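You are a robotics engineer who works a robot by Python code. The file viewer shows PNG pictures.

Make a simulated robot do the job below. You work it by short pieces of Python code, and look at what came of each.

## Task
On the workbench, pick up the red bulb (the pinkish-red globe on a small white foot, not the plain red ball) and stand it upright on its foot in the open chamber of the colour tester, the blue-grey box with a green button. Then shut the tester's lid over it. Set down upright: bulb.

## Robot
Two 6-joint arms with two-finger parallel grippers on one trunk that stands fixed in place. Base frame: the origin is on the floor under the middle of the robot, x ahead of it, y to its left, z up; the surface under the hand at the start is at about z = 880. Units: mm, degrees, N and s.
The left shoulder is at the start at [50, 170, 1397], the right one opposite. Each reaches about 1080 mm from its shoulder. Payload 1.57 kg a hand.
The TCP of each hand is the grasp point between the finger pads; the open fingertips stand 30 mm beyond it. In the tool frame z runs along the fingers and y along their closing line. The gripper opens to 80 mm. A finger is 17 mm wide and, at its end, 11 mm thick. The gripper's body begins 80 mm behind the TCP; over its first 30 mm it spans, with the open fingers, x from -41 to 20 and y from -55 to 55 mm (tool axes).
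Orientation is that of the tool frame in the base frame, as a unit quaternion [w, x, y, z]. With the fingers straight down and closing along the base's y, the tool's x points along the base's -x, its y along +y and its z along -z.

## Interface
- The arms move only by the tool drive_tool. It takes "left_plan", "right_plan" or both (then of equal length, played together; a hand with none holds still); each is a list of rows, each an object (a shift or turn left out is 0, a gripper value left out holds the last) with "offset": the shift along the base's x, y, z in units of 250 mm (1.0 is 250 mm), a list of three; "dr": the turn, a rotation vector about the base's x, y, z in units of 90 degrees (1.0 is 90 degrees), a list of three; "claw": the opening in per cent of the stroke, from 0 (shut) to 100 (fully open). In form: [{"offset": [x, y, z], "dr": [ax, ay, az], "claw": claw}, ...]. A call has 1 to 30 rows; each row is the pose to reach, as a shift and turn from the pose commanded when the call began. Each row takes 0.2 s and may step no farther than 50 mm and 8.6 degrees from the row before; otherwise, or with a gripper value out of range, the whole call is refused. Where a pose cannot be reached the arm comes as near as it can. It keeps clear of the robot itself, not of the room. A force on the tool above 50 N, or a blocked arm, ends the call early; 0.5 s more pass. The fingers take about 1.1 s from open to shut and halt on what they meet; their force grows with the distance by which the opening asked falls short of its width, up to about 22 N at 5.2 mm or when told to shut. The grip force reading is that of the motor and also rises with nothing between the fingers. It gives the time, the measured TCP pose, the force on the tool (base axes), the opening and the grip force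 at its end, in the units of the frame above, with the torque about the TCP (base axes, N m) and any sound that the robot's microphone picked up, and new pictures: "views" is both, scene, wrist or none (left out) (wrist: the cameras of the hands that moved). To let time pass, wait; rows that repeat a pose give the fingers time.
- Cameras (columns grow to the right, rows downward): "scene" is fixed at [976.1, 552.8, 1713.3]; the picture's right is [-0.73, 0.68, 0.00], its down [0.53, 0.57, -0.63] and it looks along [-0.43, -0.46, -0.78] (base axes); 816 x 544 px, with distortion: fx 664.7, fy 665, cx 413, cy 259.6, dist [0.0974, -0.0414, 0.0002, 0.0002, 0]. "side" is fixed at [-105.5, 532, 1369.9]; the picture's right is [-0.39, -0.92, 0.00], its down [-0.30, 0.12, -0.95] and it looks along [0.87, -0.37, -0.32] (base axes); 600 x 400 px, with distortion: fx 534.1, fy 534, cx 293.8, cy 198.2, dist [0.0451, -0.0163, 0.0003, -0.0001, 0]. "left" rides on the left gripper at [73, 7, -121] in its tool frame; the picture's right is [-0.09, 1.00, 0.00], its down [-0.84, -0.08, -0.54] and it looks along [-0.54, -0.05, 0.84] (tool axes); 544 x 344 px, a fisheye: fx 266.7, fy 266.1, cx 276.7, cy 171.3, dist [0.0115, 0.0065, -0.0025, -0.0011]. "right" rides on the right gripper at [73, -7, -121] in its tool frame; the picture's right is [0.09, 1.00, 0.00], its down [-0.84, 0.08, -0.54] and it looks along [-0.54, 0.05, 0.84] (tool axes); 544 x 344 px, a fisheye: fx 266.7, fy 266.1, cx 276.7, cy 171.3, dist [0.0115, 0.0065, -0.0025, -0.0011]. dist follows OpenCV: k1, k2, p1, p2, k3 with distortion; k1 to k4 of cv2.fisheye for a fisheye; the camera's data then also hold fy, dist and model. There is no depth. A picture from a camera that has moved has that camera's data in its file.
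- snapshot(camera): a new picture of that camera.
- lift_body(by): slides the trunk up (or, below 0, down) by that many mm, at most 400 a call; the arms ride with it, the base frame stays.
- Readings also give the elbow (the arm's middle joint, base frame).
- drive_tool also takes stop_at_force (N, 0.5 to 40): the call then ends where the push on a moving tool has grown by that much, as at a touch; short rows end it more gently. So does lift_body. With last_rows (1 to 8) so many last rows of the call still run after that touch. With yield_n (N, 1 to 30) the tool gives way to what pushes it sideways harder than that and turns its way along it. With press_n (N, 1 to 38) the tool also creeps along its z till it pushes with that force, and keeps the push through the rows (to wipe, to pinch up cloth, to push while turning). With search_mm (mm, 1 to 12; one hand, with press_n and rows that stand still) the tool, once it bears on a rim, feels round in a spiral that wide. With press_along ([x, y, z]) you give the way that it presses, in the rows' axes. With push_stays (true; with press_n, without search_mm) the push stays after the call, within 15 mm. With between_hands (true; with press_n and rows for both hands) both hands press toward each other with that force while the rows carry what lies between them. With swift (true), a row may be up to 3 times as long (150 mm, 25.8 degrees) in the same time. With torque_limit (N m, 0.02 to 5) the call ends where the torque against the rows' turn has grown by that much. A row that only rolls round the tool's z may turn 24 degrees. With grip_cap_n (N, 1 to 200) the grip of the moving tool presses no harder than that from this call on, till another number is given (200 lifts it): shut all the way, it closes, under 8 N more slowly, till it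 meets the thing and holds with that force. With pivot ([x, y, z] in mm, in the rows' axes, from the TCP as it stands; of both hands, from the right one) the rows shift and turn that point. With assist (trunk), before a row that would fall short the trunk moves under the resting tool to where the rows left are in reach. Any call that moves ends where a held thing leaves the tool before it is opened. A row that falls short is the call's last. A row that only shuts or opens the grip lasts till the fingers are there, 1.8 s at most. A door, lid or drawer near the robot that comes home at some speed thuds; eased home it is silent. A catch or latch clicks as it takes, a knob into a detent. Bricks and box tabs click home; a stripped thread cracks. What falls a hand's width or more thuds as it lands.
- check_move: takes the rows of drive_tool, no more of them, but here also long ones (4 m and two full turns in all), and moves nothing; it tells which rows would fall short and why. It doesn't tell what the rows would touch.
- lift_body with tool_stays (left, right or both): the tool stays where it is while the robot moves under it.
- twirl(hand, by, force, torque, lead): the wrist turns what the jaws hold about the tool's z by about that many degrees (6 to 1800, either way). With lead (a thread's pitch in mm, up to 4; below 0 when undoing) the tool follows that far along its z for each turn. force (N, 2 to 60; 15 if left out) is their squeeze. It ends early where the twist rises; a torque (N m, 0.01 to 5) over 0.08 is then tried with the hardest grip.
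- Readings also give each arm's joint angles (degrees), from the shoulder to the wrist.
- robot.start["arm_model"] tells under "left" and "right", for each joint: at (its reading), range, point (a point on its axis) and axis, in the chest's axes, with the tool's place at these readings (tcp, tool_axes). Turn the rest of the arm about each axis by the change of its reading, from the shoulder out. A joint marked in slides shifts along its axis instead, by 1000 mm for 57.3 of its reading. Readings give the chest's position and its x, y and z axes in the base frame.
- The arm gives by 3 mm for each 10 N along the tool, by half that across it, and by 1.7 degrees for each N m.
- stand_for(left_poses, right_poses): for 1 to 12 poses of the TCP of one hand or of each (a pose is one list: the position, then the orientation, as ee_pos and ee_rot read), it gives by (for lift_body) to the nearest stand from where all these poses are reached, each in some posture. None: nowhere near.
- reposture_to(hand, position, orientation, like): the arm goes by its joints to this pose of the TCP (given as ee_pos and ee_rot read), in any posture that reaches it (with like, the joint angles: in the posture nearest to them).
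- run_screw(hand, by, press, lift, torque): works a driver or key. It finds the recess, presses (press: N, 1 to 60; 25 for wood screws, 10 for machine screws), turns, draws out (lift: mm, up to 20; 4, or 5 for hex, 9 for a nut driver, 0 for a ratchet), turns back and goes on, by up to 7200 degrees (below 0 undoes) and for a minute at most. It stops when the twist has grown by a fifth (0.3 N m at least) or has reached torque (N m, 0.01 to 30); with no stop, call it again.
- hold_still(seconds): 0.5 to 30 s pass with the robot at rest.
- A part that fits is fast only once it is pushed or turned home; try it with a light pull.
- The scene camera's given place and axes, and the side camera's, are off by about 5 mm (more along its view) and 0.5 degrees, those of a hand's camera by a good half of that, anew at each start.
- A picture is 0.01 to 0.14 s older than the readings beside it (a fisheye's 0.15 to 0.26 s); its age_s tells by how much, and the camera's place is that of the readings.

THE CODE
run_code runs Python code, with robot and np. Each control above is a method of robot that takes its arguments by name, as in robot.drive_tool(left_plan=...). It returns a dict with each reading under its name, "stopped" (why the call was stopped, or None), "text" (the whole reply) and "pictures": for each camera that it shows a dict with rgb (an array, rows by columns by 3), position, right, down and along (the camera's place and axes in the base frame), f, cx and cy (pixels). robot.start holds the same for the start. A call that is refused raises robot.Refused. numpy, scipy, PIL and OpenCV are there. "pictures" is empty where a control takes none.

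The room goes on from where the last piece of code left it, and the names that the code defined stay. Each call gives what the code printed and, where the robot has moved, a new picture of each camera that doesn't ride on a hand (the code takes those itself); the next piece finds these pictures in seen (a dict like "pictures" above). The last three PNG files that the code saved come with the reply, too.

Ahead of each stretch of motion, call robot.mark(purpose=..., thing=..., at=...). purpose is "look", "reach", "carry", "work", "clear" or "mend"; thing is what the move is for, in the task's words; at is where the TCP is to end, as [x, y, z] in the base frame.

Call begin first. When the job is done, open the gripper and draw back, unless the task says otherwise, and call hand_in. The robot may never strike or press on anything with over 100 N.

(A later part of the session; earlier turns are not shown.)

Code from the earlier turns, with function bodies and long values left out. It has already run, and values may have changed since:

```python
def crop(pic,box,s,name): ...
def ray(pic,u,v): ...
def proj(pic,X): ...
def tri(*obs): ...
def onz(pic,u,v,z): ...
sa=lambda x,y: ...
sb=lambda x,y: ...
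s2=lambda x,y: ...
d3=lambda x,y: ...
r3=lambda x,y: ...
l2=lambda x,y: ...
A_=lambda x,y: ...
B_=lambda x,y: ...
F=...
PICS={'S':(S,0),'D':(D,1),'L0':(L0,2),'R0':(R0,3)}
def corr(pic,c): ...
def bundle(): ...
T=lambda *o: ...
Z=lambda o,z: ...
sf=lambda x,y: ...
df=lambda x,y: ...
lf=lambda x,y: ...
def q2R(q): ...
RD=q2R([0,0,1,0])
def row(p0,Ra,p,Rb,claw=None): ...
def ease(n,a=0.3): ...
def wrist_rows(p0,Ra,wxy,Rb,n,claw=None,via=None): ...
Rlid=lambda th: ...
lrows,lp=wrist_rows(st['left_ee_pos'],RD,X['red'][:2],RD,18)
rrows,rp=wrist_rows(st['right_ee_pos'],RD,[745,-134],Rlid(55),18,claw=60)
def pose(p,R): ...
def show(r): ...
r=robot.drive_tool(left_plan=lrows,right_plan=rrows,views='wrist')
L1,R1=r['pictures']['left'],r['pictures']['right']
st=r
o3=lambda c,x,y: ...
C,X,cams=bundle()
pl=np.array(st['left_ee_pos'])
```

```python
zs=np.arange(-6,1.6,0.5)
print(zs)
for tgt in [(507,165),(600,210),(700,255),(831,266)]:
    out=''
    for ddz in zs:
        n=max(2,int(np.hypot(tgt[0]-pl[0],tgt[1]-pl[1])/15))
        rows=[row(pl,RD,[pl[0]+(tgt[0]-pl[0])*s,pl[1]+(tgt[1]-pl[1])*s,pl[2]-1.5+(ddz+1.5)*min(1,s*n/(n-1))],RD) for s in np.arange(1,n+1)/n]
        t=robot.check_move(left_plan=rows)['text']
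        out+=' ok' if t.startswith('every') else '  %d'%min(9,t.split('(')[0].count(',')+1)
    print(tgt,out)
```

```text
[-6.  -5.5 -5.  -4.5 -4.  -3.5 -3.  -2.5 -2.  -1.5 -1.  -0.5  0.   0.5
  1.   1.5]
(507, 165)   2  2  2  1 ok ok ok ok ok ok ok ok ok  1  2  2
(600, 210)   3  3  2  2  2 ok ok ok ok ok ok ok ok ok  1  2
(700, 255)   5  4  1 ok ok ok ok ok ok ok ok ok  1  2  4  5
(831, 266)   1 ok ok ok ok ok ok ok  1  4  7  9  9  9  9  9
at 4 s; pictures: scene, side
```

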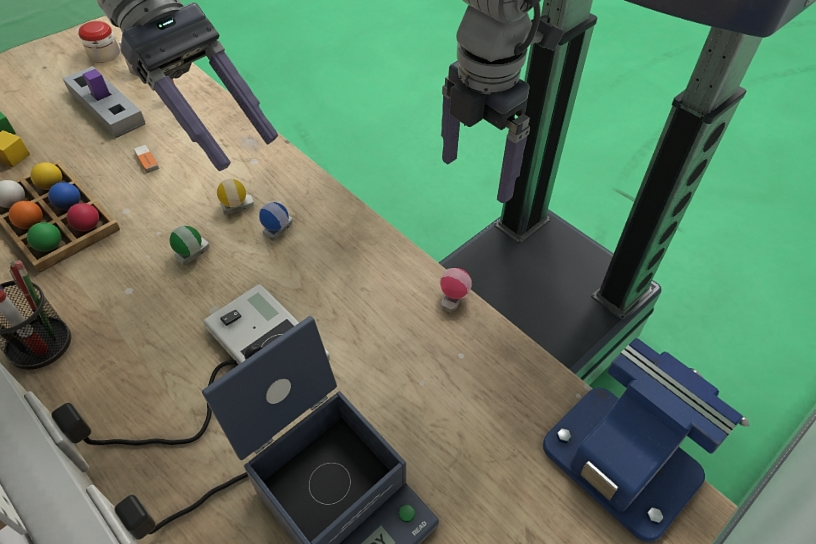

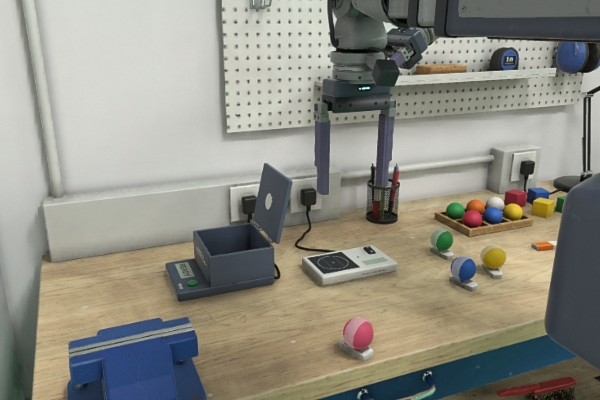

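```python
tg=np.array([507.3,165.0])
rows=[row(pl,RD,[pl[0]+(tg[0]-pl[0])*s,pl[1]+(tg[1]-pl[1])*s,pl[2]-1.6],RD) for s in (0.35,0.8,1)]
robot.mark(purpose='reach',thing='red bulb',at=[507,165,922])
r=robot.drive_tool(left_plan=rows);show(r);st=r
p=np.array(r['left_ee_pos'])
if np.linalg.norm(p[:2]-tg)<2.5:
    r=robot.lift_body(by=float(922-p[2]));show(r);st=r
L2=robot.snapshot(camera='left')['pictures']['left'];crop(L2,(0,0,544,344),3,'a.png')
```

```text
t: 5.3
left_ee_pos: [507.5, 166.1, 1175.5]
left_ee_rot: [0.0, 0.0, 1.0, 0.0]
left_ft_force: [-0.2, 0.1, 0.8]
left_moment: [-0.01, -0.01, -0.01]
left_gripper_width: 80.0
left_finger_force: 0.0
left_joint angles: [-0.5, 0.0, 1.6, 1.6, 0.0, -90.0, 0.5]
left_elbow: [405.1, 167.5, 1394.0]
right_ee_pos: [739.4, 42.6, 1265.9]
right_ee_rot: [-0.32, 0.613, 0.648, 0.319]
right_ft_force: [1.3, -0.4, 0.0]
right_moment: [-0.03, -0.02, -0.02]
right_gripper_width: 47.6
right_finger_force: 0.1
right_joint angles: [-2.9, 0.0, 7.7, 9.3, 53.8, -89.1, 89.2]
right_elbow: [646.8, -140.1, 1397.1]
left joints allow a turn about the tool's z of: [170.0, -170.0]
trunk travel left (down, up): [-902.0, 68.0]
chest position: [0.9, -0.2, 1396.3]
chest axes: [[1.0, 0.0, -0.0005], [0.0, 1.0, 0.0], [0.0005, 0.0, 1.0]]
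t: 8.5
left_ee_pos: [507.2, 167.5, 922.0]
left_ee_rot: [0.0, 0.0, 1.0, 0.0]
left_ft_force: [-0.4, 0.7, -0.1]
left_moment: [0.04, -0.01, -0.03]
left_gripper_width: 80.0
left_finger_force: 0.2
left_joint angles: [-0.4, 0.0, 1.6, 1.6, 0.0, -90.0, 0.4]
left_elbow: [406.8, 167.7, 1144.3]
right_ee_pos: [740.0, 42.5, 1011.7]
right_ee_rot: [-0.32, 0.614, 0.648, 0.318]
right_ft_force: [0.5, -0.4, 0.5]
right_moment: [0.02, 0.0, -0.03]
right_gripper_width: 47.6
right_finger_force: 0.1
right_joint angles: [-2.9, 0.0, 7.7, 9.3, 53.8, -89.1, 89.2]
right_elbow: [642.8, -140.7, 1145.0]
trunk travel left (down, up): [-649.0, 321.0]
chest position: [-0.1, 0.5, 1142.4]
chest axes: [[1.0, 0.0, -0.0005], [0.0, 1.0, -0.0001], [0.0005, 0.0001, 1.0]]
at 9 s; pictures: scene, side, a.png
```

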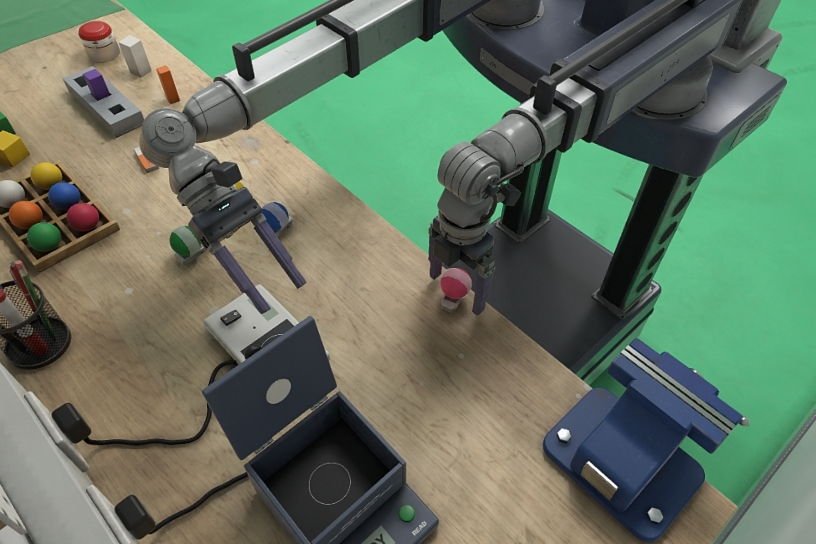

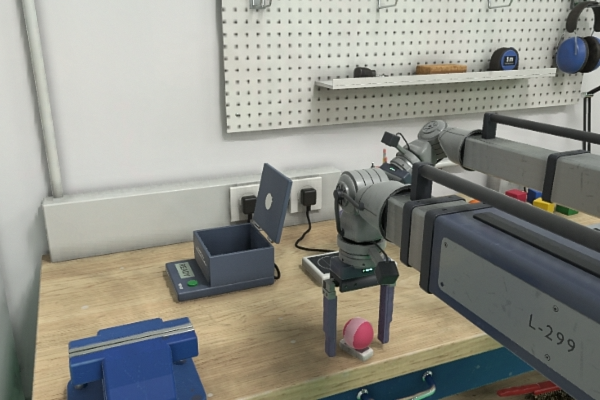

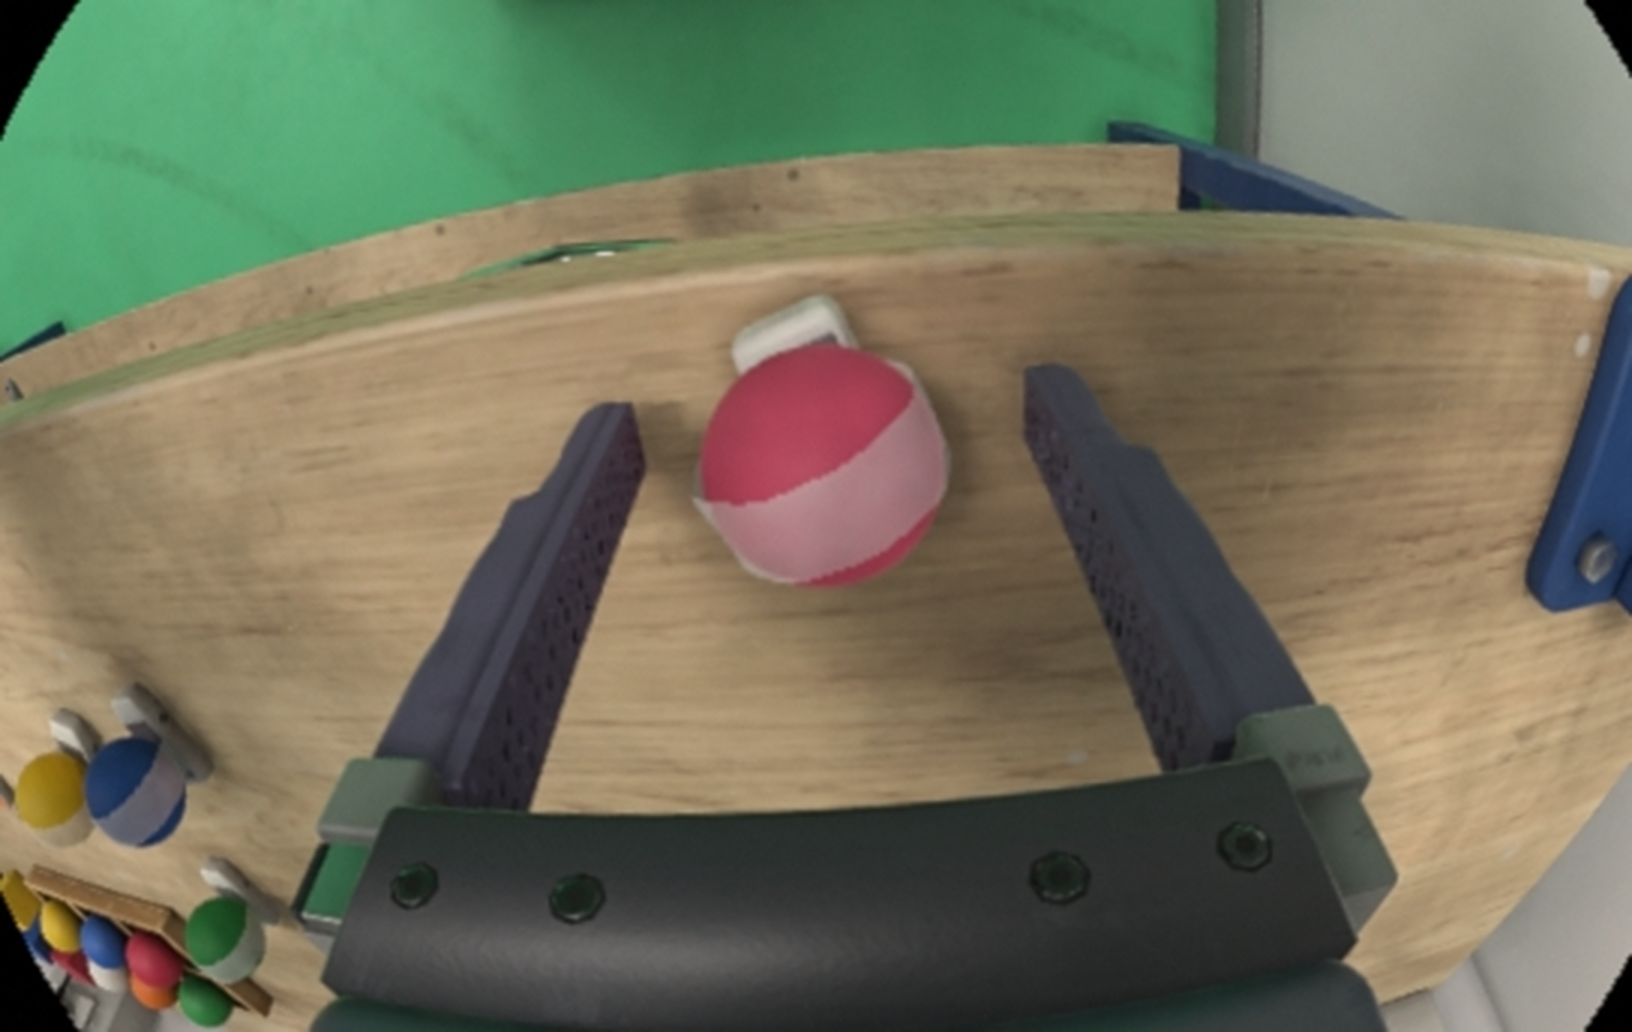

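```python
c2=corr(L2,C[2])
tips=np.array([onz(c2,x/3-.5,y/3-.5,892) for x,y in [(632,403),(646,466),(1025,368),(1025,434)]]);print(tips,tips.mean(0))
print(onz(c2,823/3-.5,466/3-.5,915.6))
for ddz in (-3,-2,-1,0,1): print(ddz,robot.check_move(left_plan=[{'offset':[0,-15/250,ddz/250]}])['text'][:60])
```

```text
[[500.7 126.3 892. ]
 [516.2 126.2 892. ]
 [500.3 209.6 892. ]
 [516.  210.  892. ]] [508.3   168.025 892.   ]
[507.  166.9 915.6]
-3 left hand would fall short: row 1 (row 1: the arm can't take
-2 every row is in reach
-1 every row is in reach
0 every row is in reach
1 every row is in reach
at 9 s; pictures: scene, side
```

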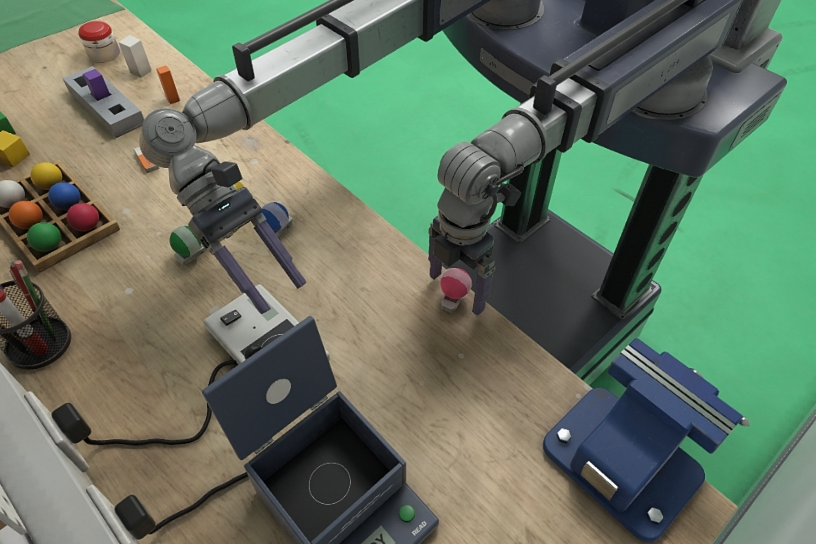

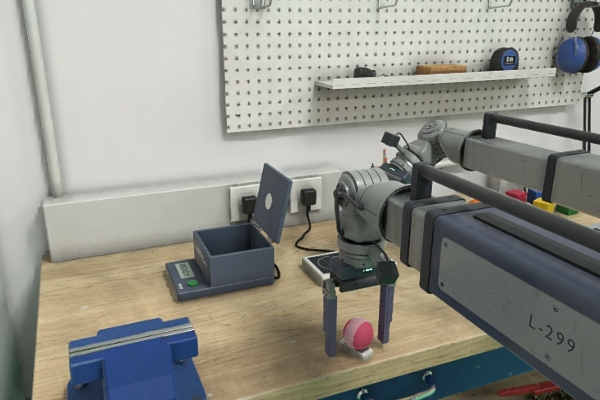

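```python
r=robot.drive_tool(left_plan=[{'claw':0}],grip_cap_n=10,views='wrist');show(r);st=r
L3=r['pictures']['left'];crop(L3,(150,60,400,260),4,'a.png')
if 42<r['left_gripper_width']<52 and r['left_finger_force']>5:
    robot.mark(purpose='carry',thing='red bulb',at=[831,267,942])
    r=robot.lift_body(by=108);show(r);st=r
    L4=robot.snapshot(camera='left')['pictures']['left'];crop(L4,(150,60,400,260),4,'b.png')
```

```text
t: 10.8
left_ee_pos: [507.3, 167.3, 924.4]
left_ee_rot: [-0.002, 0.0, 1.0, 0.0]
left_ft_force: [0.5, -0.1, -0.5]
left_mean force: [-0.12, -0.08, 0.05]
left_moment: [-0.01, -0.04, -0.01]
left_gripper_width: 48.3
left_finger_force: 8.3
left_joint angles: [-0.5, 0.0, 1.7, 1.7, 0.0, -90.2, 0.5]
left_elbow: [407.0, 169.6, 1145.0]
right_ee_pos: [740.0, 42.5, 1012.1]
right_ee_rot: [-0.32, 0.614, 0.648, 0.318]
right_ft_force: [0.0, -0.6, 0.2]
right_mean force: [0.01, 0.09, -0.06]
right_moment: [0.0, -0.01, -0.02]
right_gripper_width: 47.6
right_finger_force: 0.1
right_joint angles: [-2.9, 0.0, 7.7, 9.3, 53.7, -89.1, 89.2]
right_elbow: [647.0, -138.8, 1143.6]
left joints allow a turn about the tool's z of: [170.0, -170.0]
trunk travel left (down, up): [-649.0, 321.0]
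chest position: [-0.1, 0.5, 1142.9]
chest axes: [[1.0, 0.0, -0.0005], [0.0, 1.0, -0.0001], [0.0005, 0.0001, 1.0]]
t: 12.6
left_ee_pos: [506.3, 166.0, 1030.2]
left_ee_rot: [-0.002, 0.0, 1.0, -0.001]
left_ft_force: [0.2, -1.1, -0.7]
left_moment: [-0.03, 0.03, 0.0]
left_gripper_width: 48.3
left_finger_force: 8.0
left_joint angles: [-0.5, 0.0, 1.7, 1.7, 0.1, -90.2, 0.5]
left_elbow: [412.0, 167.0, 1255.3]
right_ee_pos: [739.7, 42.9, 1119.9]
right_ee_rot: [-0.32, 0.613, 0.648, 0.319]
right_ft_force: [0.0, -0.4, 0.7]
right_moment: [0.0, 0.0, 0.0]
right_gripper_width: 47.6
right_finger_force: 0.1
right_joint angles: [-2.9, 0.0, 7.7, 9.3, 53.8, -89.1, 89.2]
right_elbow: [644.9, -140.4, 1252.2]
trunk travel left (down, up): [-757.0, 213.0]
chest position: [-0.0, 0.6, 1250.9]
chest axes: [[1.0, 0.0, -0.0006], [0.0, 1.0, -0.0001], [0.0006, 0.0001, 1.0]]
at 13 s; pictures: scene, side, a.png, b.png
```

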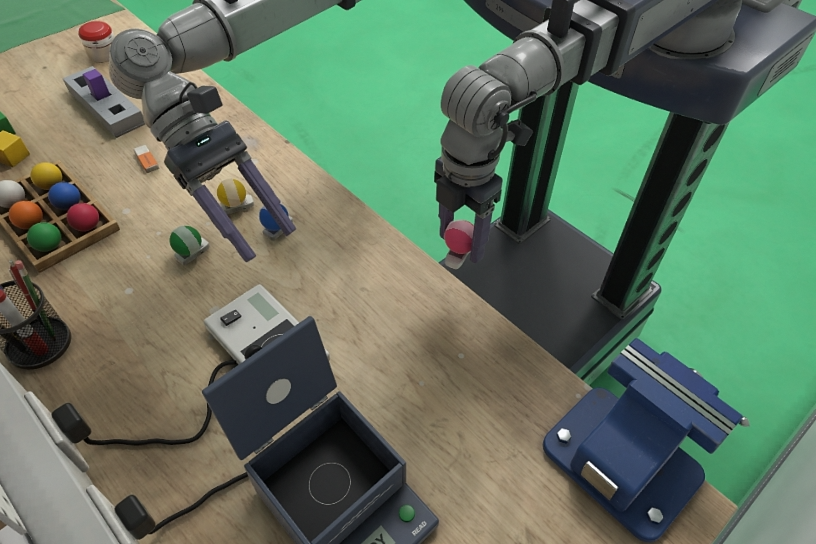

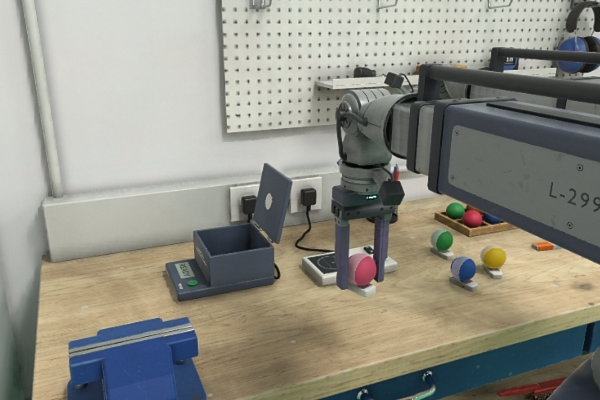

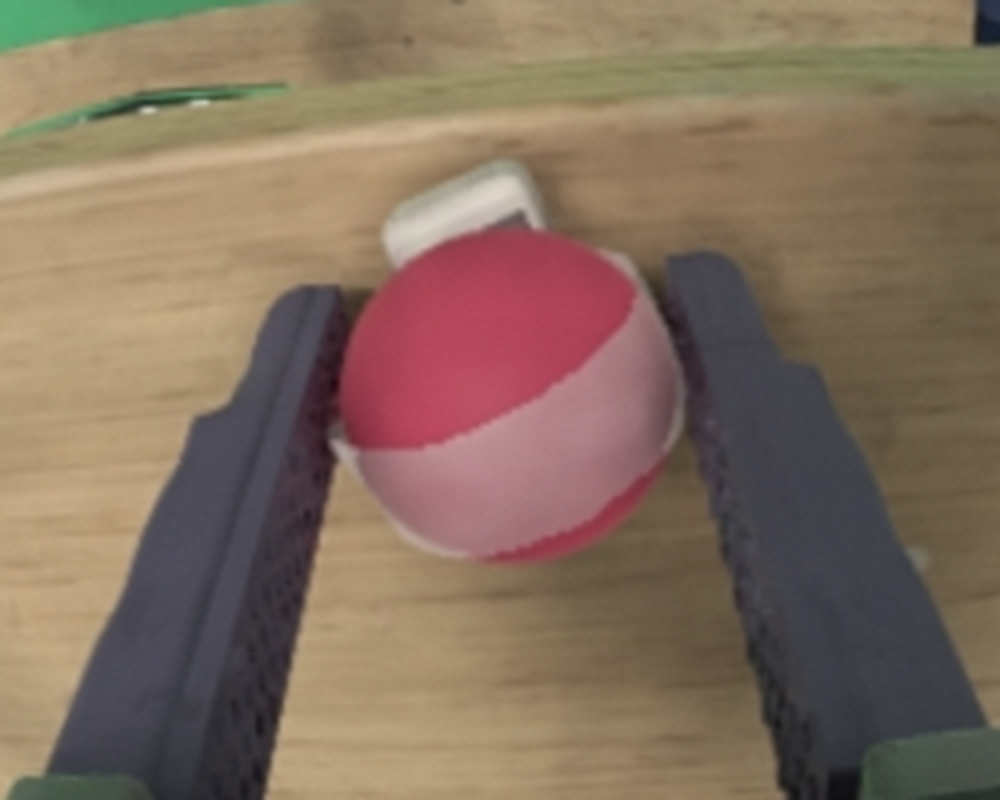

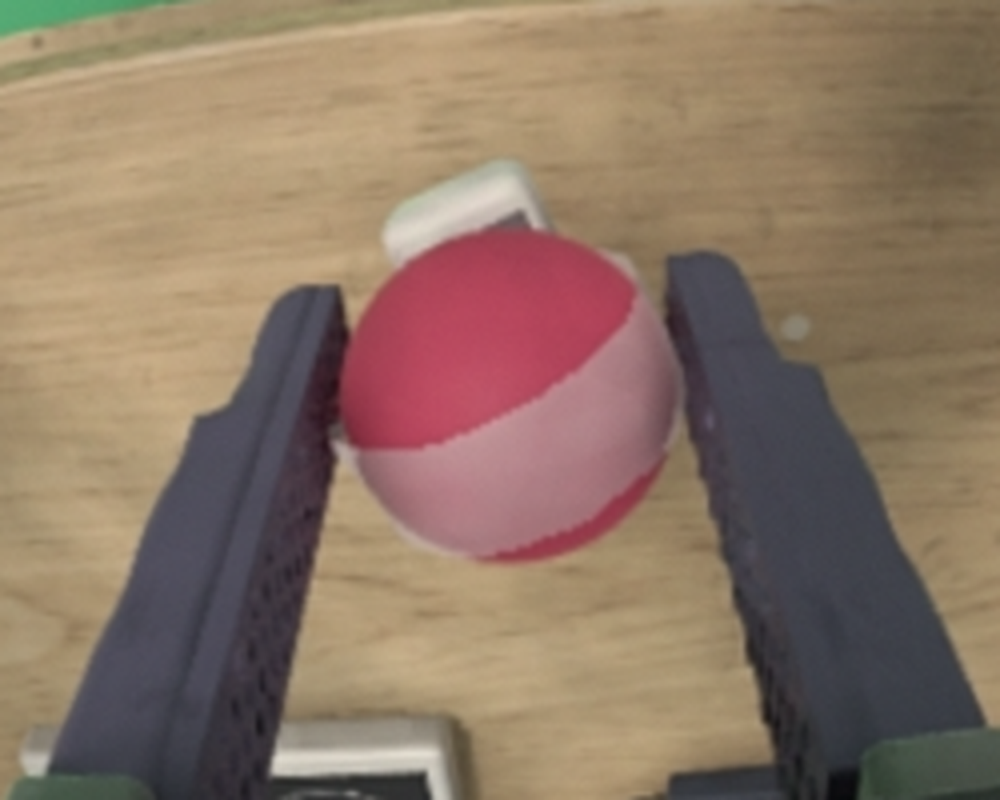

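```python
import re
def short_rows(t):
    if t.startswith('every'): return []
    m=re.search(r'row ([\d, ]+)',t); return [int(v) for v in m.group(1).replace(',',' ').split()]
def band(hand,f,p0,Ra,n=24,k=4,lo=-4.5,hi=4.6):
    # f(s)->(pos,rot); gives height corrections at knots that put each row mid-band
    ss=np.arange(1,n+1)/n; kn=[];dzs=[]
    for j in [1]+list(range(k,n+1,k)):
        ok=[];base=dzs[-1] if dzs else 0
        for d in base+np.arange(lo,hi,0.75):
            rows=[]
            for s in ss[:j]:
                p,R=f(s); rows.append(row(p0,Ra,p+[0,0,np.interp(s,kn+[ss[j-1]],dzs+[d])],R))
            if j not in short_rows(robot.check_move(**{hand+'_plan':rows})['text']): ok.append(d)
        kn.append(ss[j-1]);dzs.append((min(ok)+max(ok))/2 if ok else base); print(j,(round(min(ok),1),round(max(ok),1),len(ok)) if ok else None)
    return lambda s:float(np.interp(s,kn,dzs))
pl=np.array(st['left_ee_pos'])
def f(s): return np.r_[(1-s)**2*pl[:2]+2*s*(1-s)*np.array([650,267.])+s*s*np.array([831.5,267]),pl[2]],RD
zc=band('left',f,pl,RD)
rows=[row(pl,RD,f(s)[0]+[0,0,zc(s)],RD) for s in ease(18)]
print(robot.check_move(left_plan=rows)['text'])
```

```text
1 (np.float64(-2.2), np.float64(1.5), 6)
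4 (np.float64(-1.9), np.float64(1.9), 6)
8 (np.float64(-2.2), np.float64(2.2), 7)
12 (np.float64(-2.2), np.float64(2.2), 7)
16 (np.float64(-3.8), np.float64(0.0), 6)
20 (np.float64(-2.6), np.float64(1.9), 7)
24 (np.float64(-3.4), np.float64(1.1), 7)
every row is in reach
at 13 s; pictures: scene, side
```

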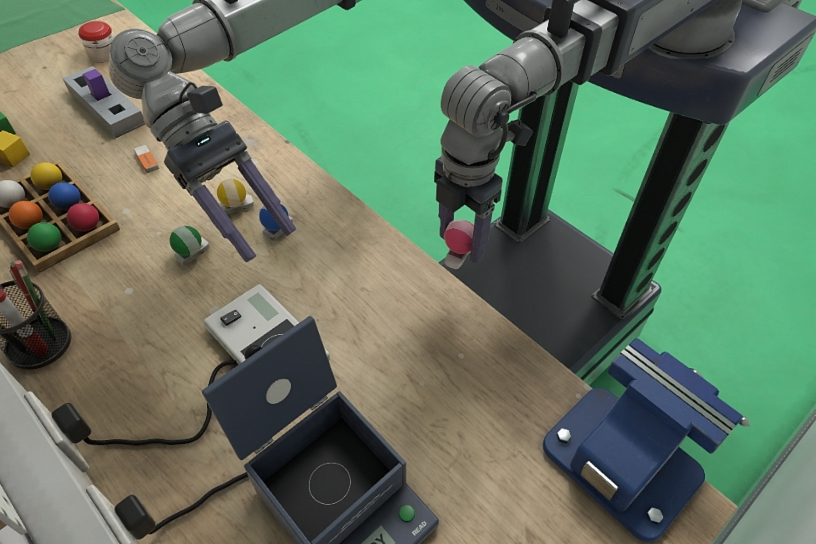

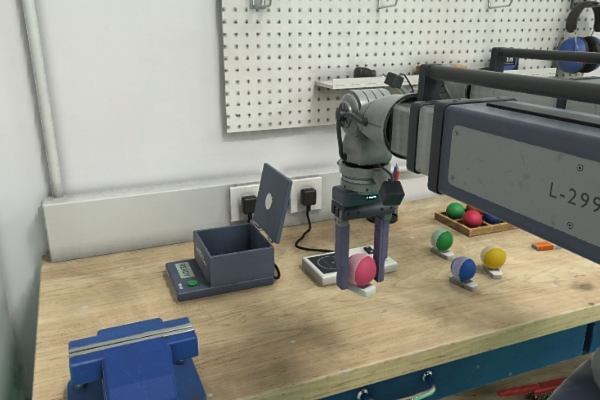

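```python
robot.mark(purpose='carry',thing='red bulb',at=[831,267,943])
r=robot.drive_tool(left_plan=rows,views='wrist');show(r);st=r
L5=r['pictures']['left'];crop(L5,(0,0,544,344),3,'a.png')
R2=robot.snapshot(camera='right')['pictures']['right'];crop(R2,(0,0,544,344),3,'b.png')
```

```text
t: 14.7
left_ee_pos: [636.7, 234.4, 1030.5]
left_ee_rot: [-0.001, 0.0, 1.0, 0.002]
left_ft_force: [0.0, -0.7, 0.5]
left_moment: [0.02, 0.01, -0.02]
left_gripper_width: 48.3
left_finger_force: 8.4
left_joint angles: [6.2, 0.0, 5.4, 5.4, -0.2, -90.0, -6.2]
left_elbow: [538.1, 221.7, 1251.9]
left hand out of reach, approached as far as the arm can: row 9 (row 9: the arm can't take that pose from this posture; short by 27.0 mm and 0.0 degrees)
right_ee_pos: [740.0, 43.1, 1119.9]
right_ee_rot: [-0.32, 0.613, 0.648, 0.319]
right_ft_force: [0.3, 1.3, 0.9]
right_moment: [0.01, 0.01, 0.01]
right_gripper_width: 47.6
right_finger_force: 0.0
right_joint angles: [-2.9, 0.0, 7.7, 9.3, 53.8, -89.1, 89.2]
right_elbow: [644.9, -140.4, 1252.2]
left joints allow a turn about the tool's z of: [160.0, -170.0]
trunk travel left (down, up): [-757.0, 213.0]
chest position: [0.3, 0.7, 1250.9]
chest axes: [[1.0, 0.0, -0.0008], [0.0, 1.0, -0.0002], [0.0008, 0.0002, 1.0]]
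at 15 s; pictures: scene, side, a.png, b.png
```

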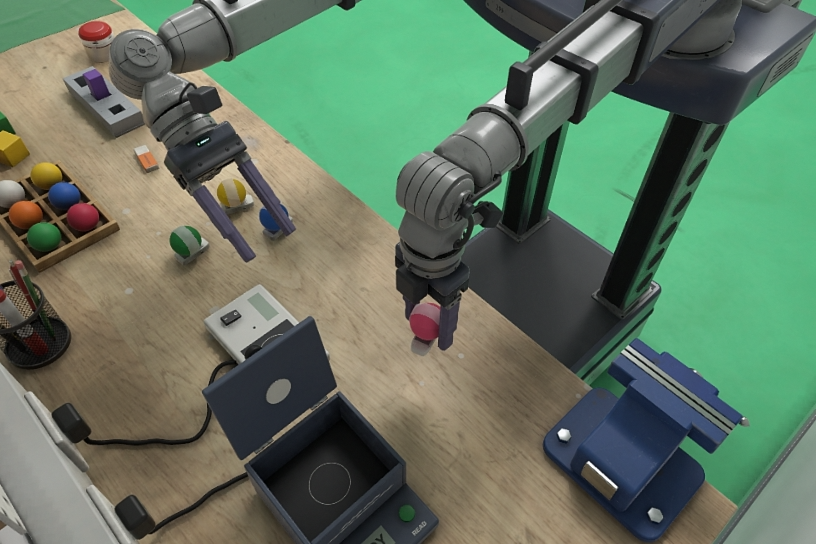

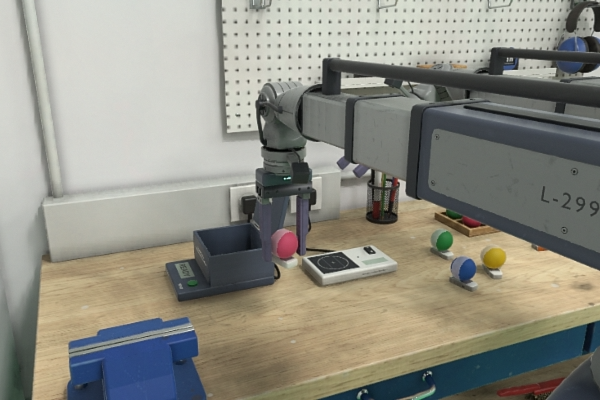

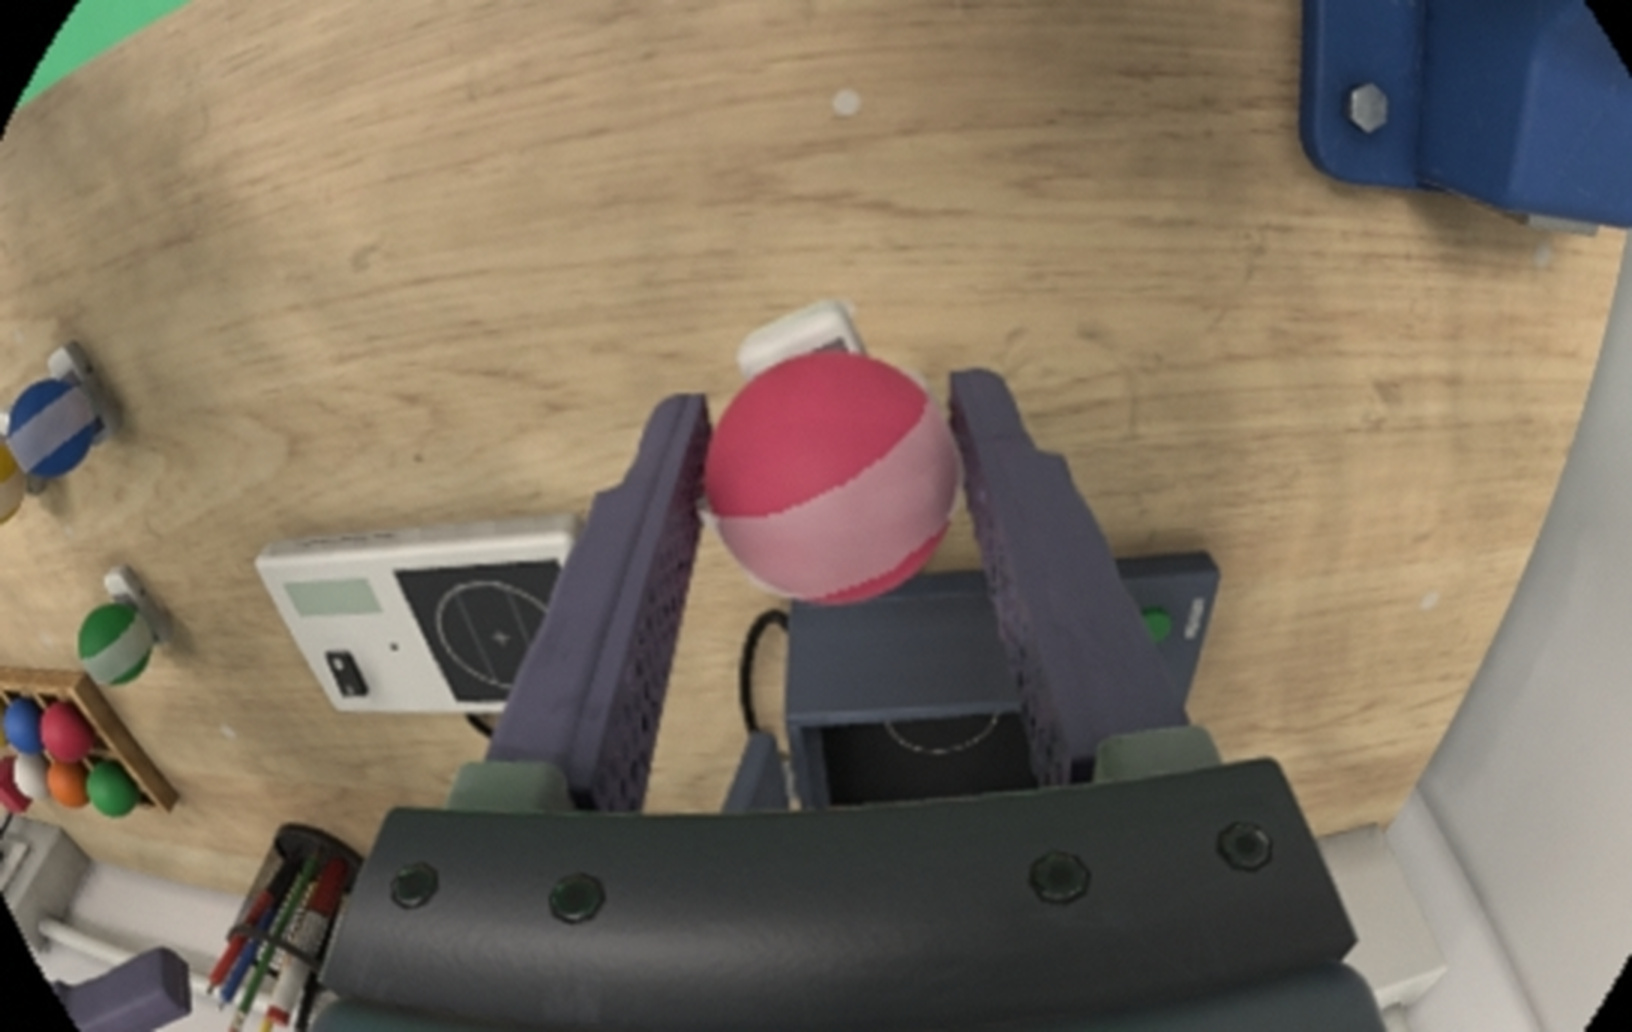

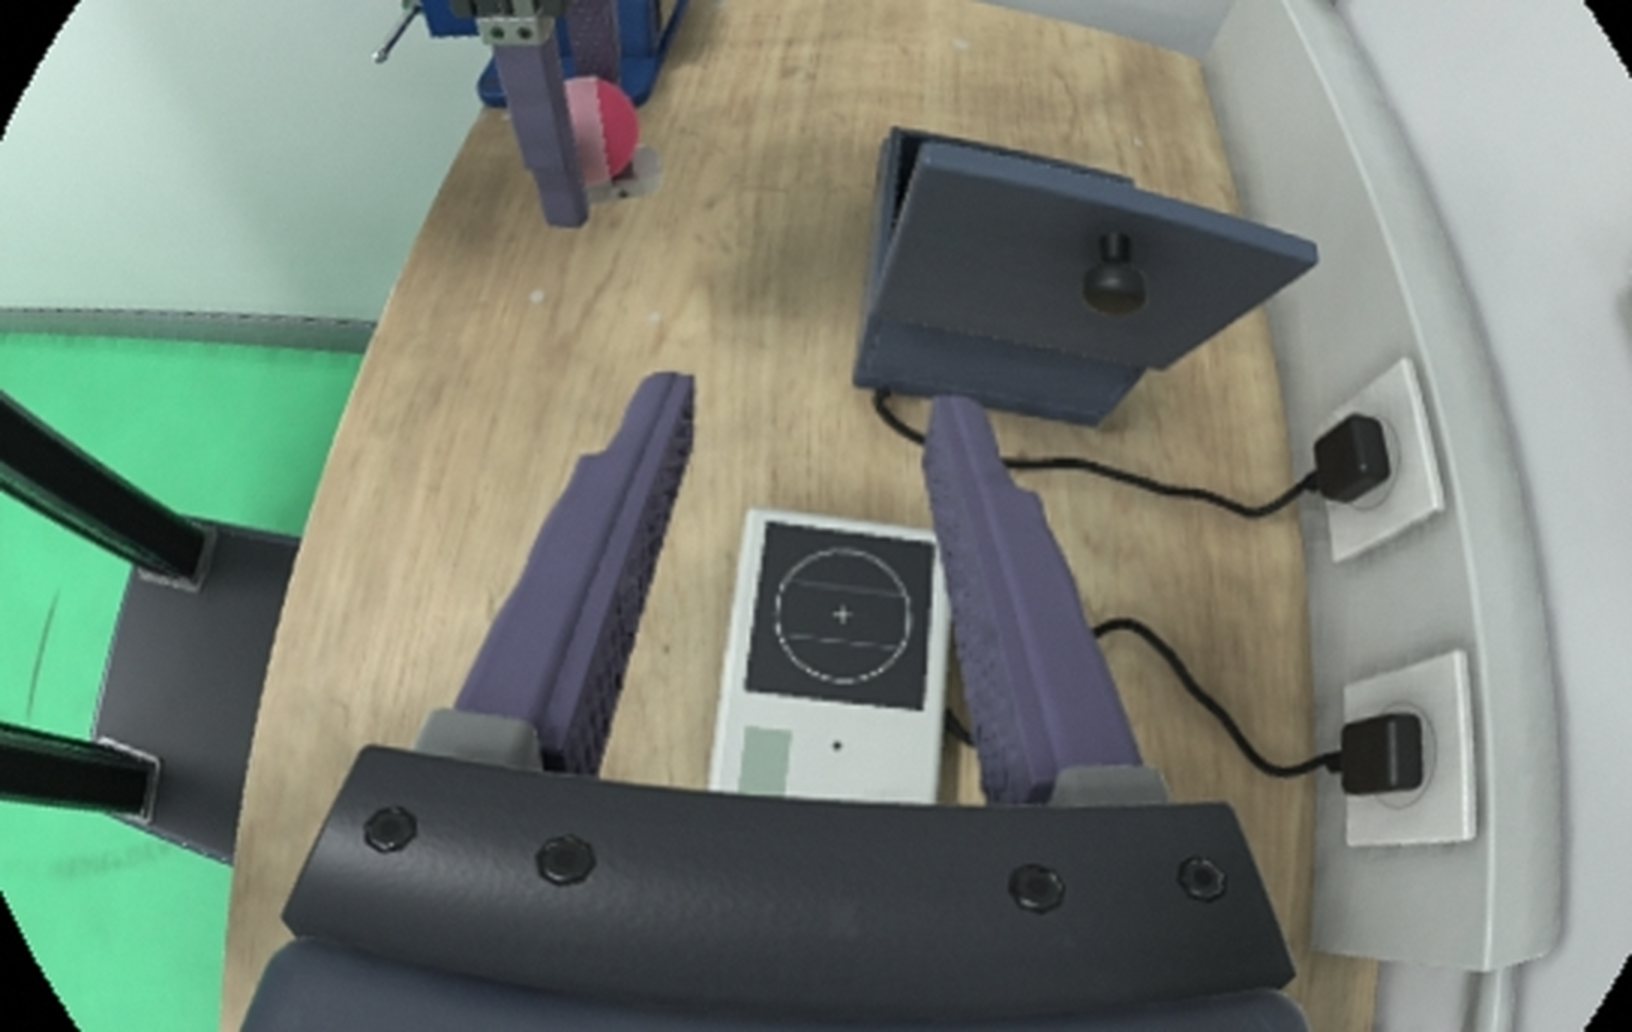

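```python
pl=np.array(st['left_ee_pos'])
zs=np.arange(-6,6.1,0.75)
def scan(rows_fn,hand='left'):
    ok=[]
    for d in zs:
        rows=rows_fn(d)
        if len(rows) not in short_rows(robot.check_move(**{hand+'_plan':rows})['text']): ok.append(float(d))
    return ok
for dx,dy in [(12,3),(25,8),(50,14),(100,25),(150,30),(195,33),(-25,-8),(-60,-30)]:
    print(dx,dy,scan(lambda d:[{'offset':[(dx-12*np.sign(dx))/250,dy/250,d/250]},{'offset':[dx/250,dy/250,d/250]}]))
print('late',scan(lambda d:[{'offset':[0,0,0]}]*12+[{'offset':[25/250,8/250,d/250]}]))
```

```text
12 3 [-0.75, 0.0, 0.75, 1.5, 2.25, 3.0, 3.75]
25 8 [-0.75, 0.0, 0.75, 1.5, 2.25, 3.0, 3.75]
50 14 [-0.75, 0.0, 0.75, 1.5, 2.25, 3.0]
100 25 [0.0, 0.75, 1.5, 2.25, 3.0, 3.75, 4.5, 5.25]
150 30 [0.75, 1.5, 2.25, 3.0, 3.75, 4.5, 5.25]
195 33 [1.5, 2.25, 3.0, 3.75, 4.5, 5.25, 6.0]
-25 -8 [-0.75, 0.0, 0.75, 1.5, 2.25, 3.0, 3.75]
-60 -30 [0.0, 0.75, 1.5, 2.25, 3.0, 3.75, 4.5, 5.25]
late [-1.5, -0.75, 0.0, 0.75, 1.5, 2.25]
at 15 s; pictures: scene, side
```

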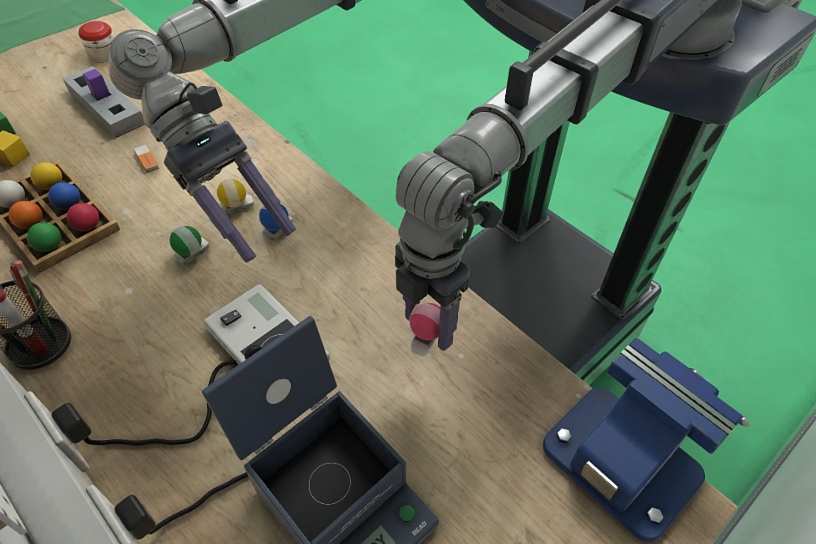

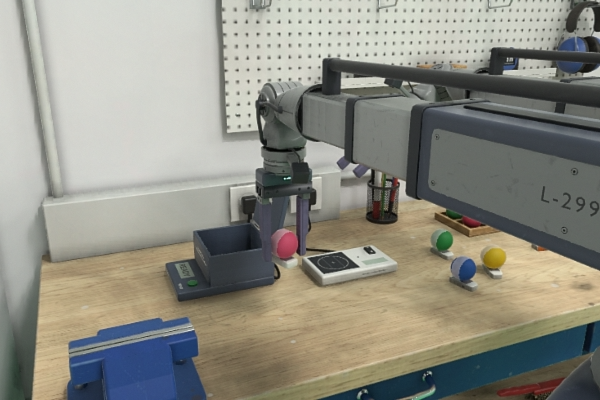

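```python
def f(s): return np.r_[(1-s)**2*pl[:2]+2*s*(1-s)*np.array([715,267.])+s*s*np.array([831.5,267]),pl[2]],RD
rows=[row(pl,RD,f(s)[0]+[0,0,d],RD) for s,d in zip([0.09,0.27,0.48,0.68,0.85,0.96,1],[1.7,1.5,1.3,1.1,0.9,0.8,0.7])]
print([np.round(np.array(w['offset'])*250+pl) for w in rows])
r=robot.drive_tool(left_plan=rows,views='wrist');show(r);st=r
L6=r['pictures']['left'];crop(L6,(0,0,544,344),3,'a.png')
```

```text
[array([ 651.,  240., 1032.]), array([ 682.,  250., 1032.]), array([ 721.,  258., 1032.]), array([ 761.,  264., 1032.]), array([ 797.,  266., 1031.]), array([ 822.,  267., 1031.]), array([ 832.,  267., 1031.])]
t: 16.0
left_ee_pos: [797.5, 266.5, 1029.3]
left_ee_rot: [-0.002, 0.0, 1.0, 0.002]
left_ft_force: [0.2, 0.2, 0.1]
left_moment: [0.01, 0.05, 0.0]
left_gripper_width: 48.3
left_finger_force: 8.5
left_joint angles: [7.2, 0.0, 10.1, 10.1, -0.2, -90.1, -7.2]
left_elbow: [699.8, 251.4, 1249.7]
left hand out of reach, approached as far as the arm can: row 6 (row 6: the arm can't take that pose from this posture; short by 25.0 mm and 0.0 degrees)
right_ee_pos: [740.4, 43.3, 1119.0]
right_ee_rot: [-0.32, 0.613, 0.648, 0.319]
right_ft_force: [0.4, -0.8, -0.1]
right_moment: [0.0, 0.0, 0.03]
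right_gripper_width: 47.6
right_finger_force: 0.1
right_joint angles: [-2.9, 0.0, 7.7, 9.3, 53.8, -89.1, 89.2]
right_elbow: [644.9, -140.4, 1252.2]
left joints allow a turn about the tool's z of: [160.0, -180.0]
trunk travel left (down, up): [-757.0, 213.0]
chest position: [1.4, 0.2, 1251.8]
chest axes: [[1.0, 0.0001, -0.0012], [-0.0001, 1.0, -0.0002], [0.0012, 0.0002, 1.0]]
at 16 s; pictures: scene, side, a.png
```

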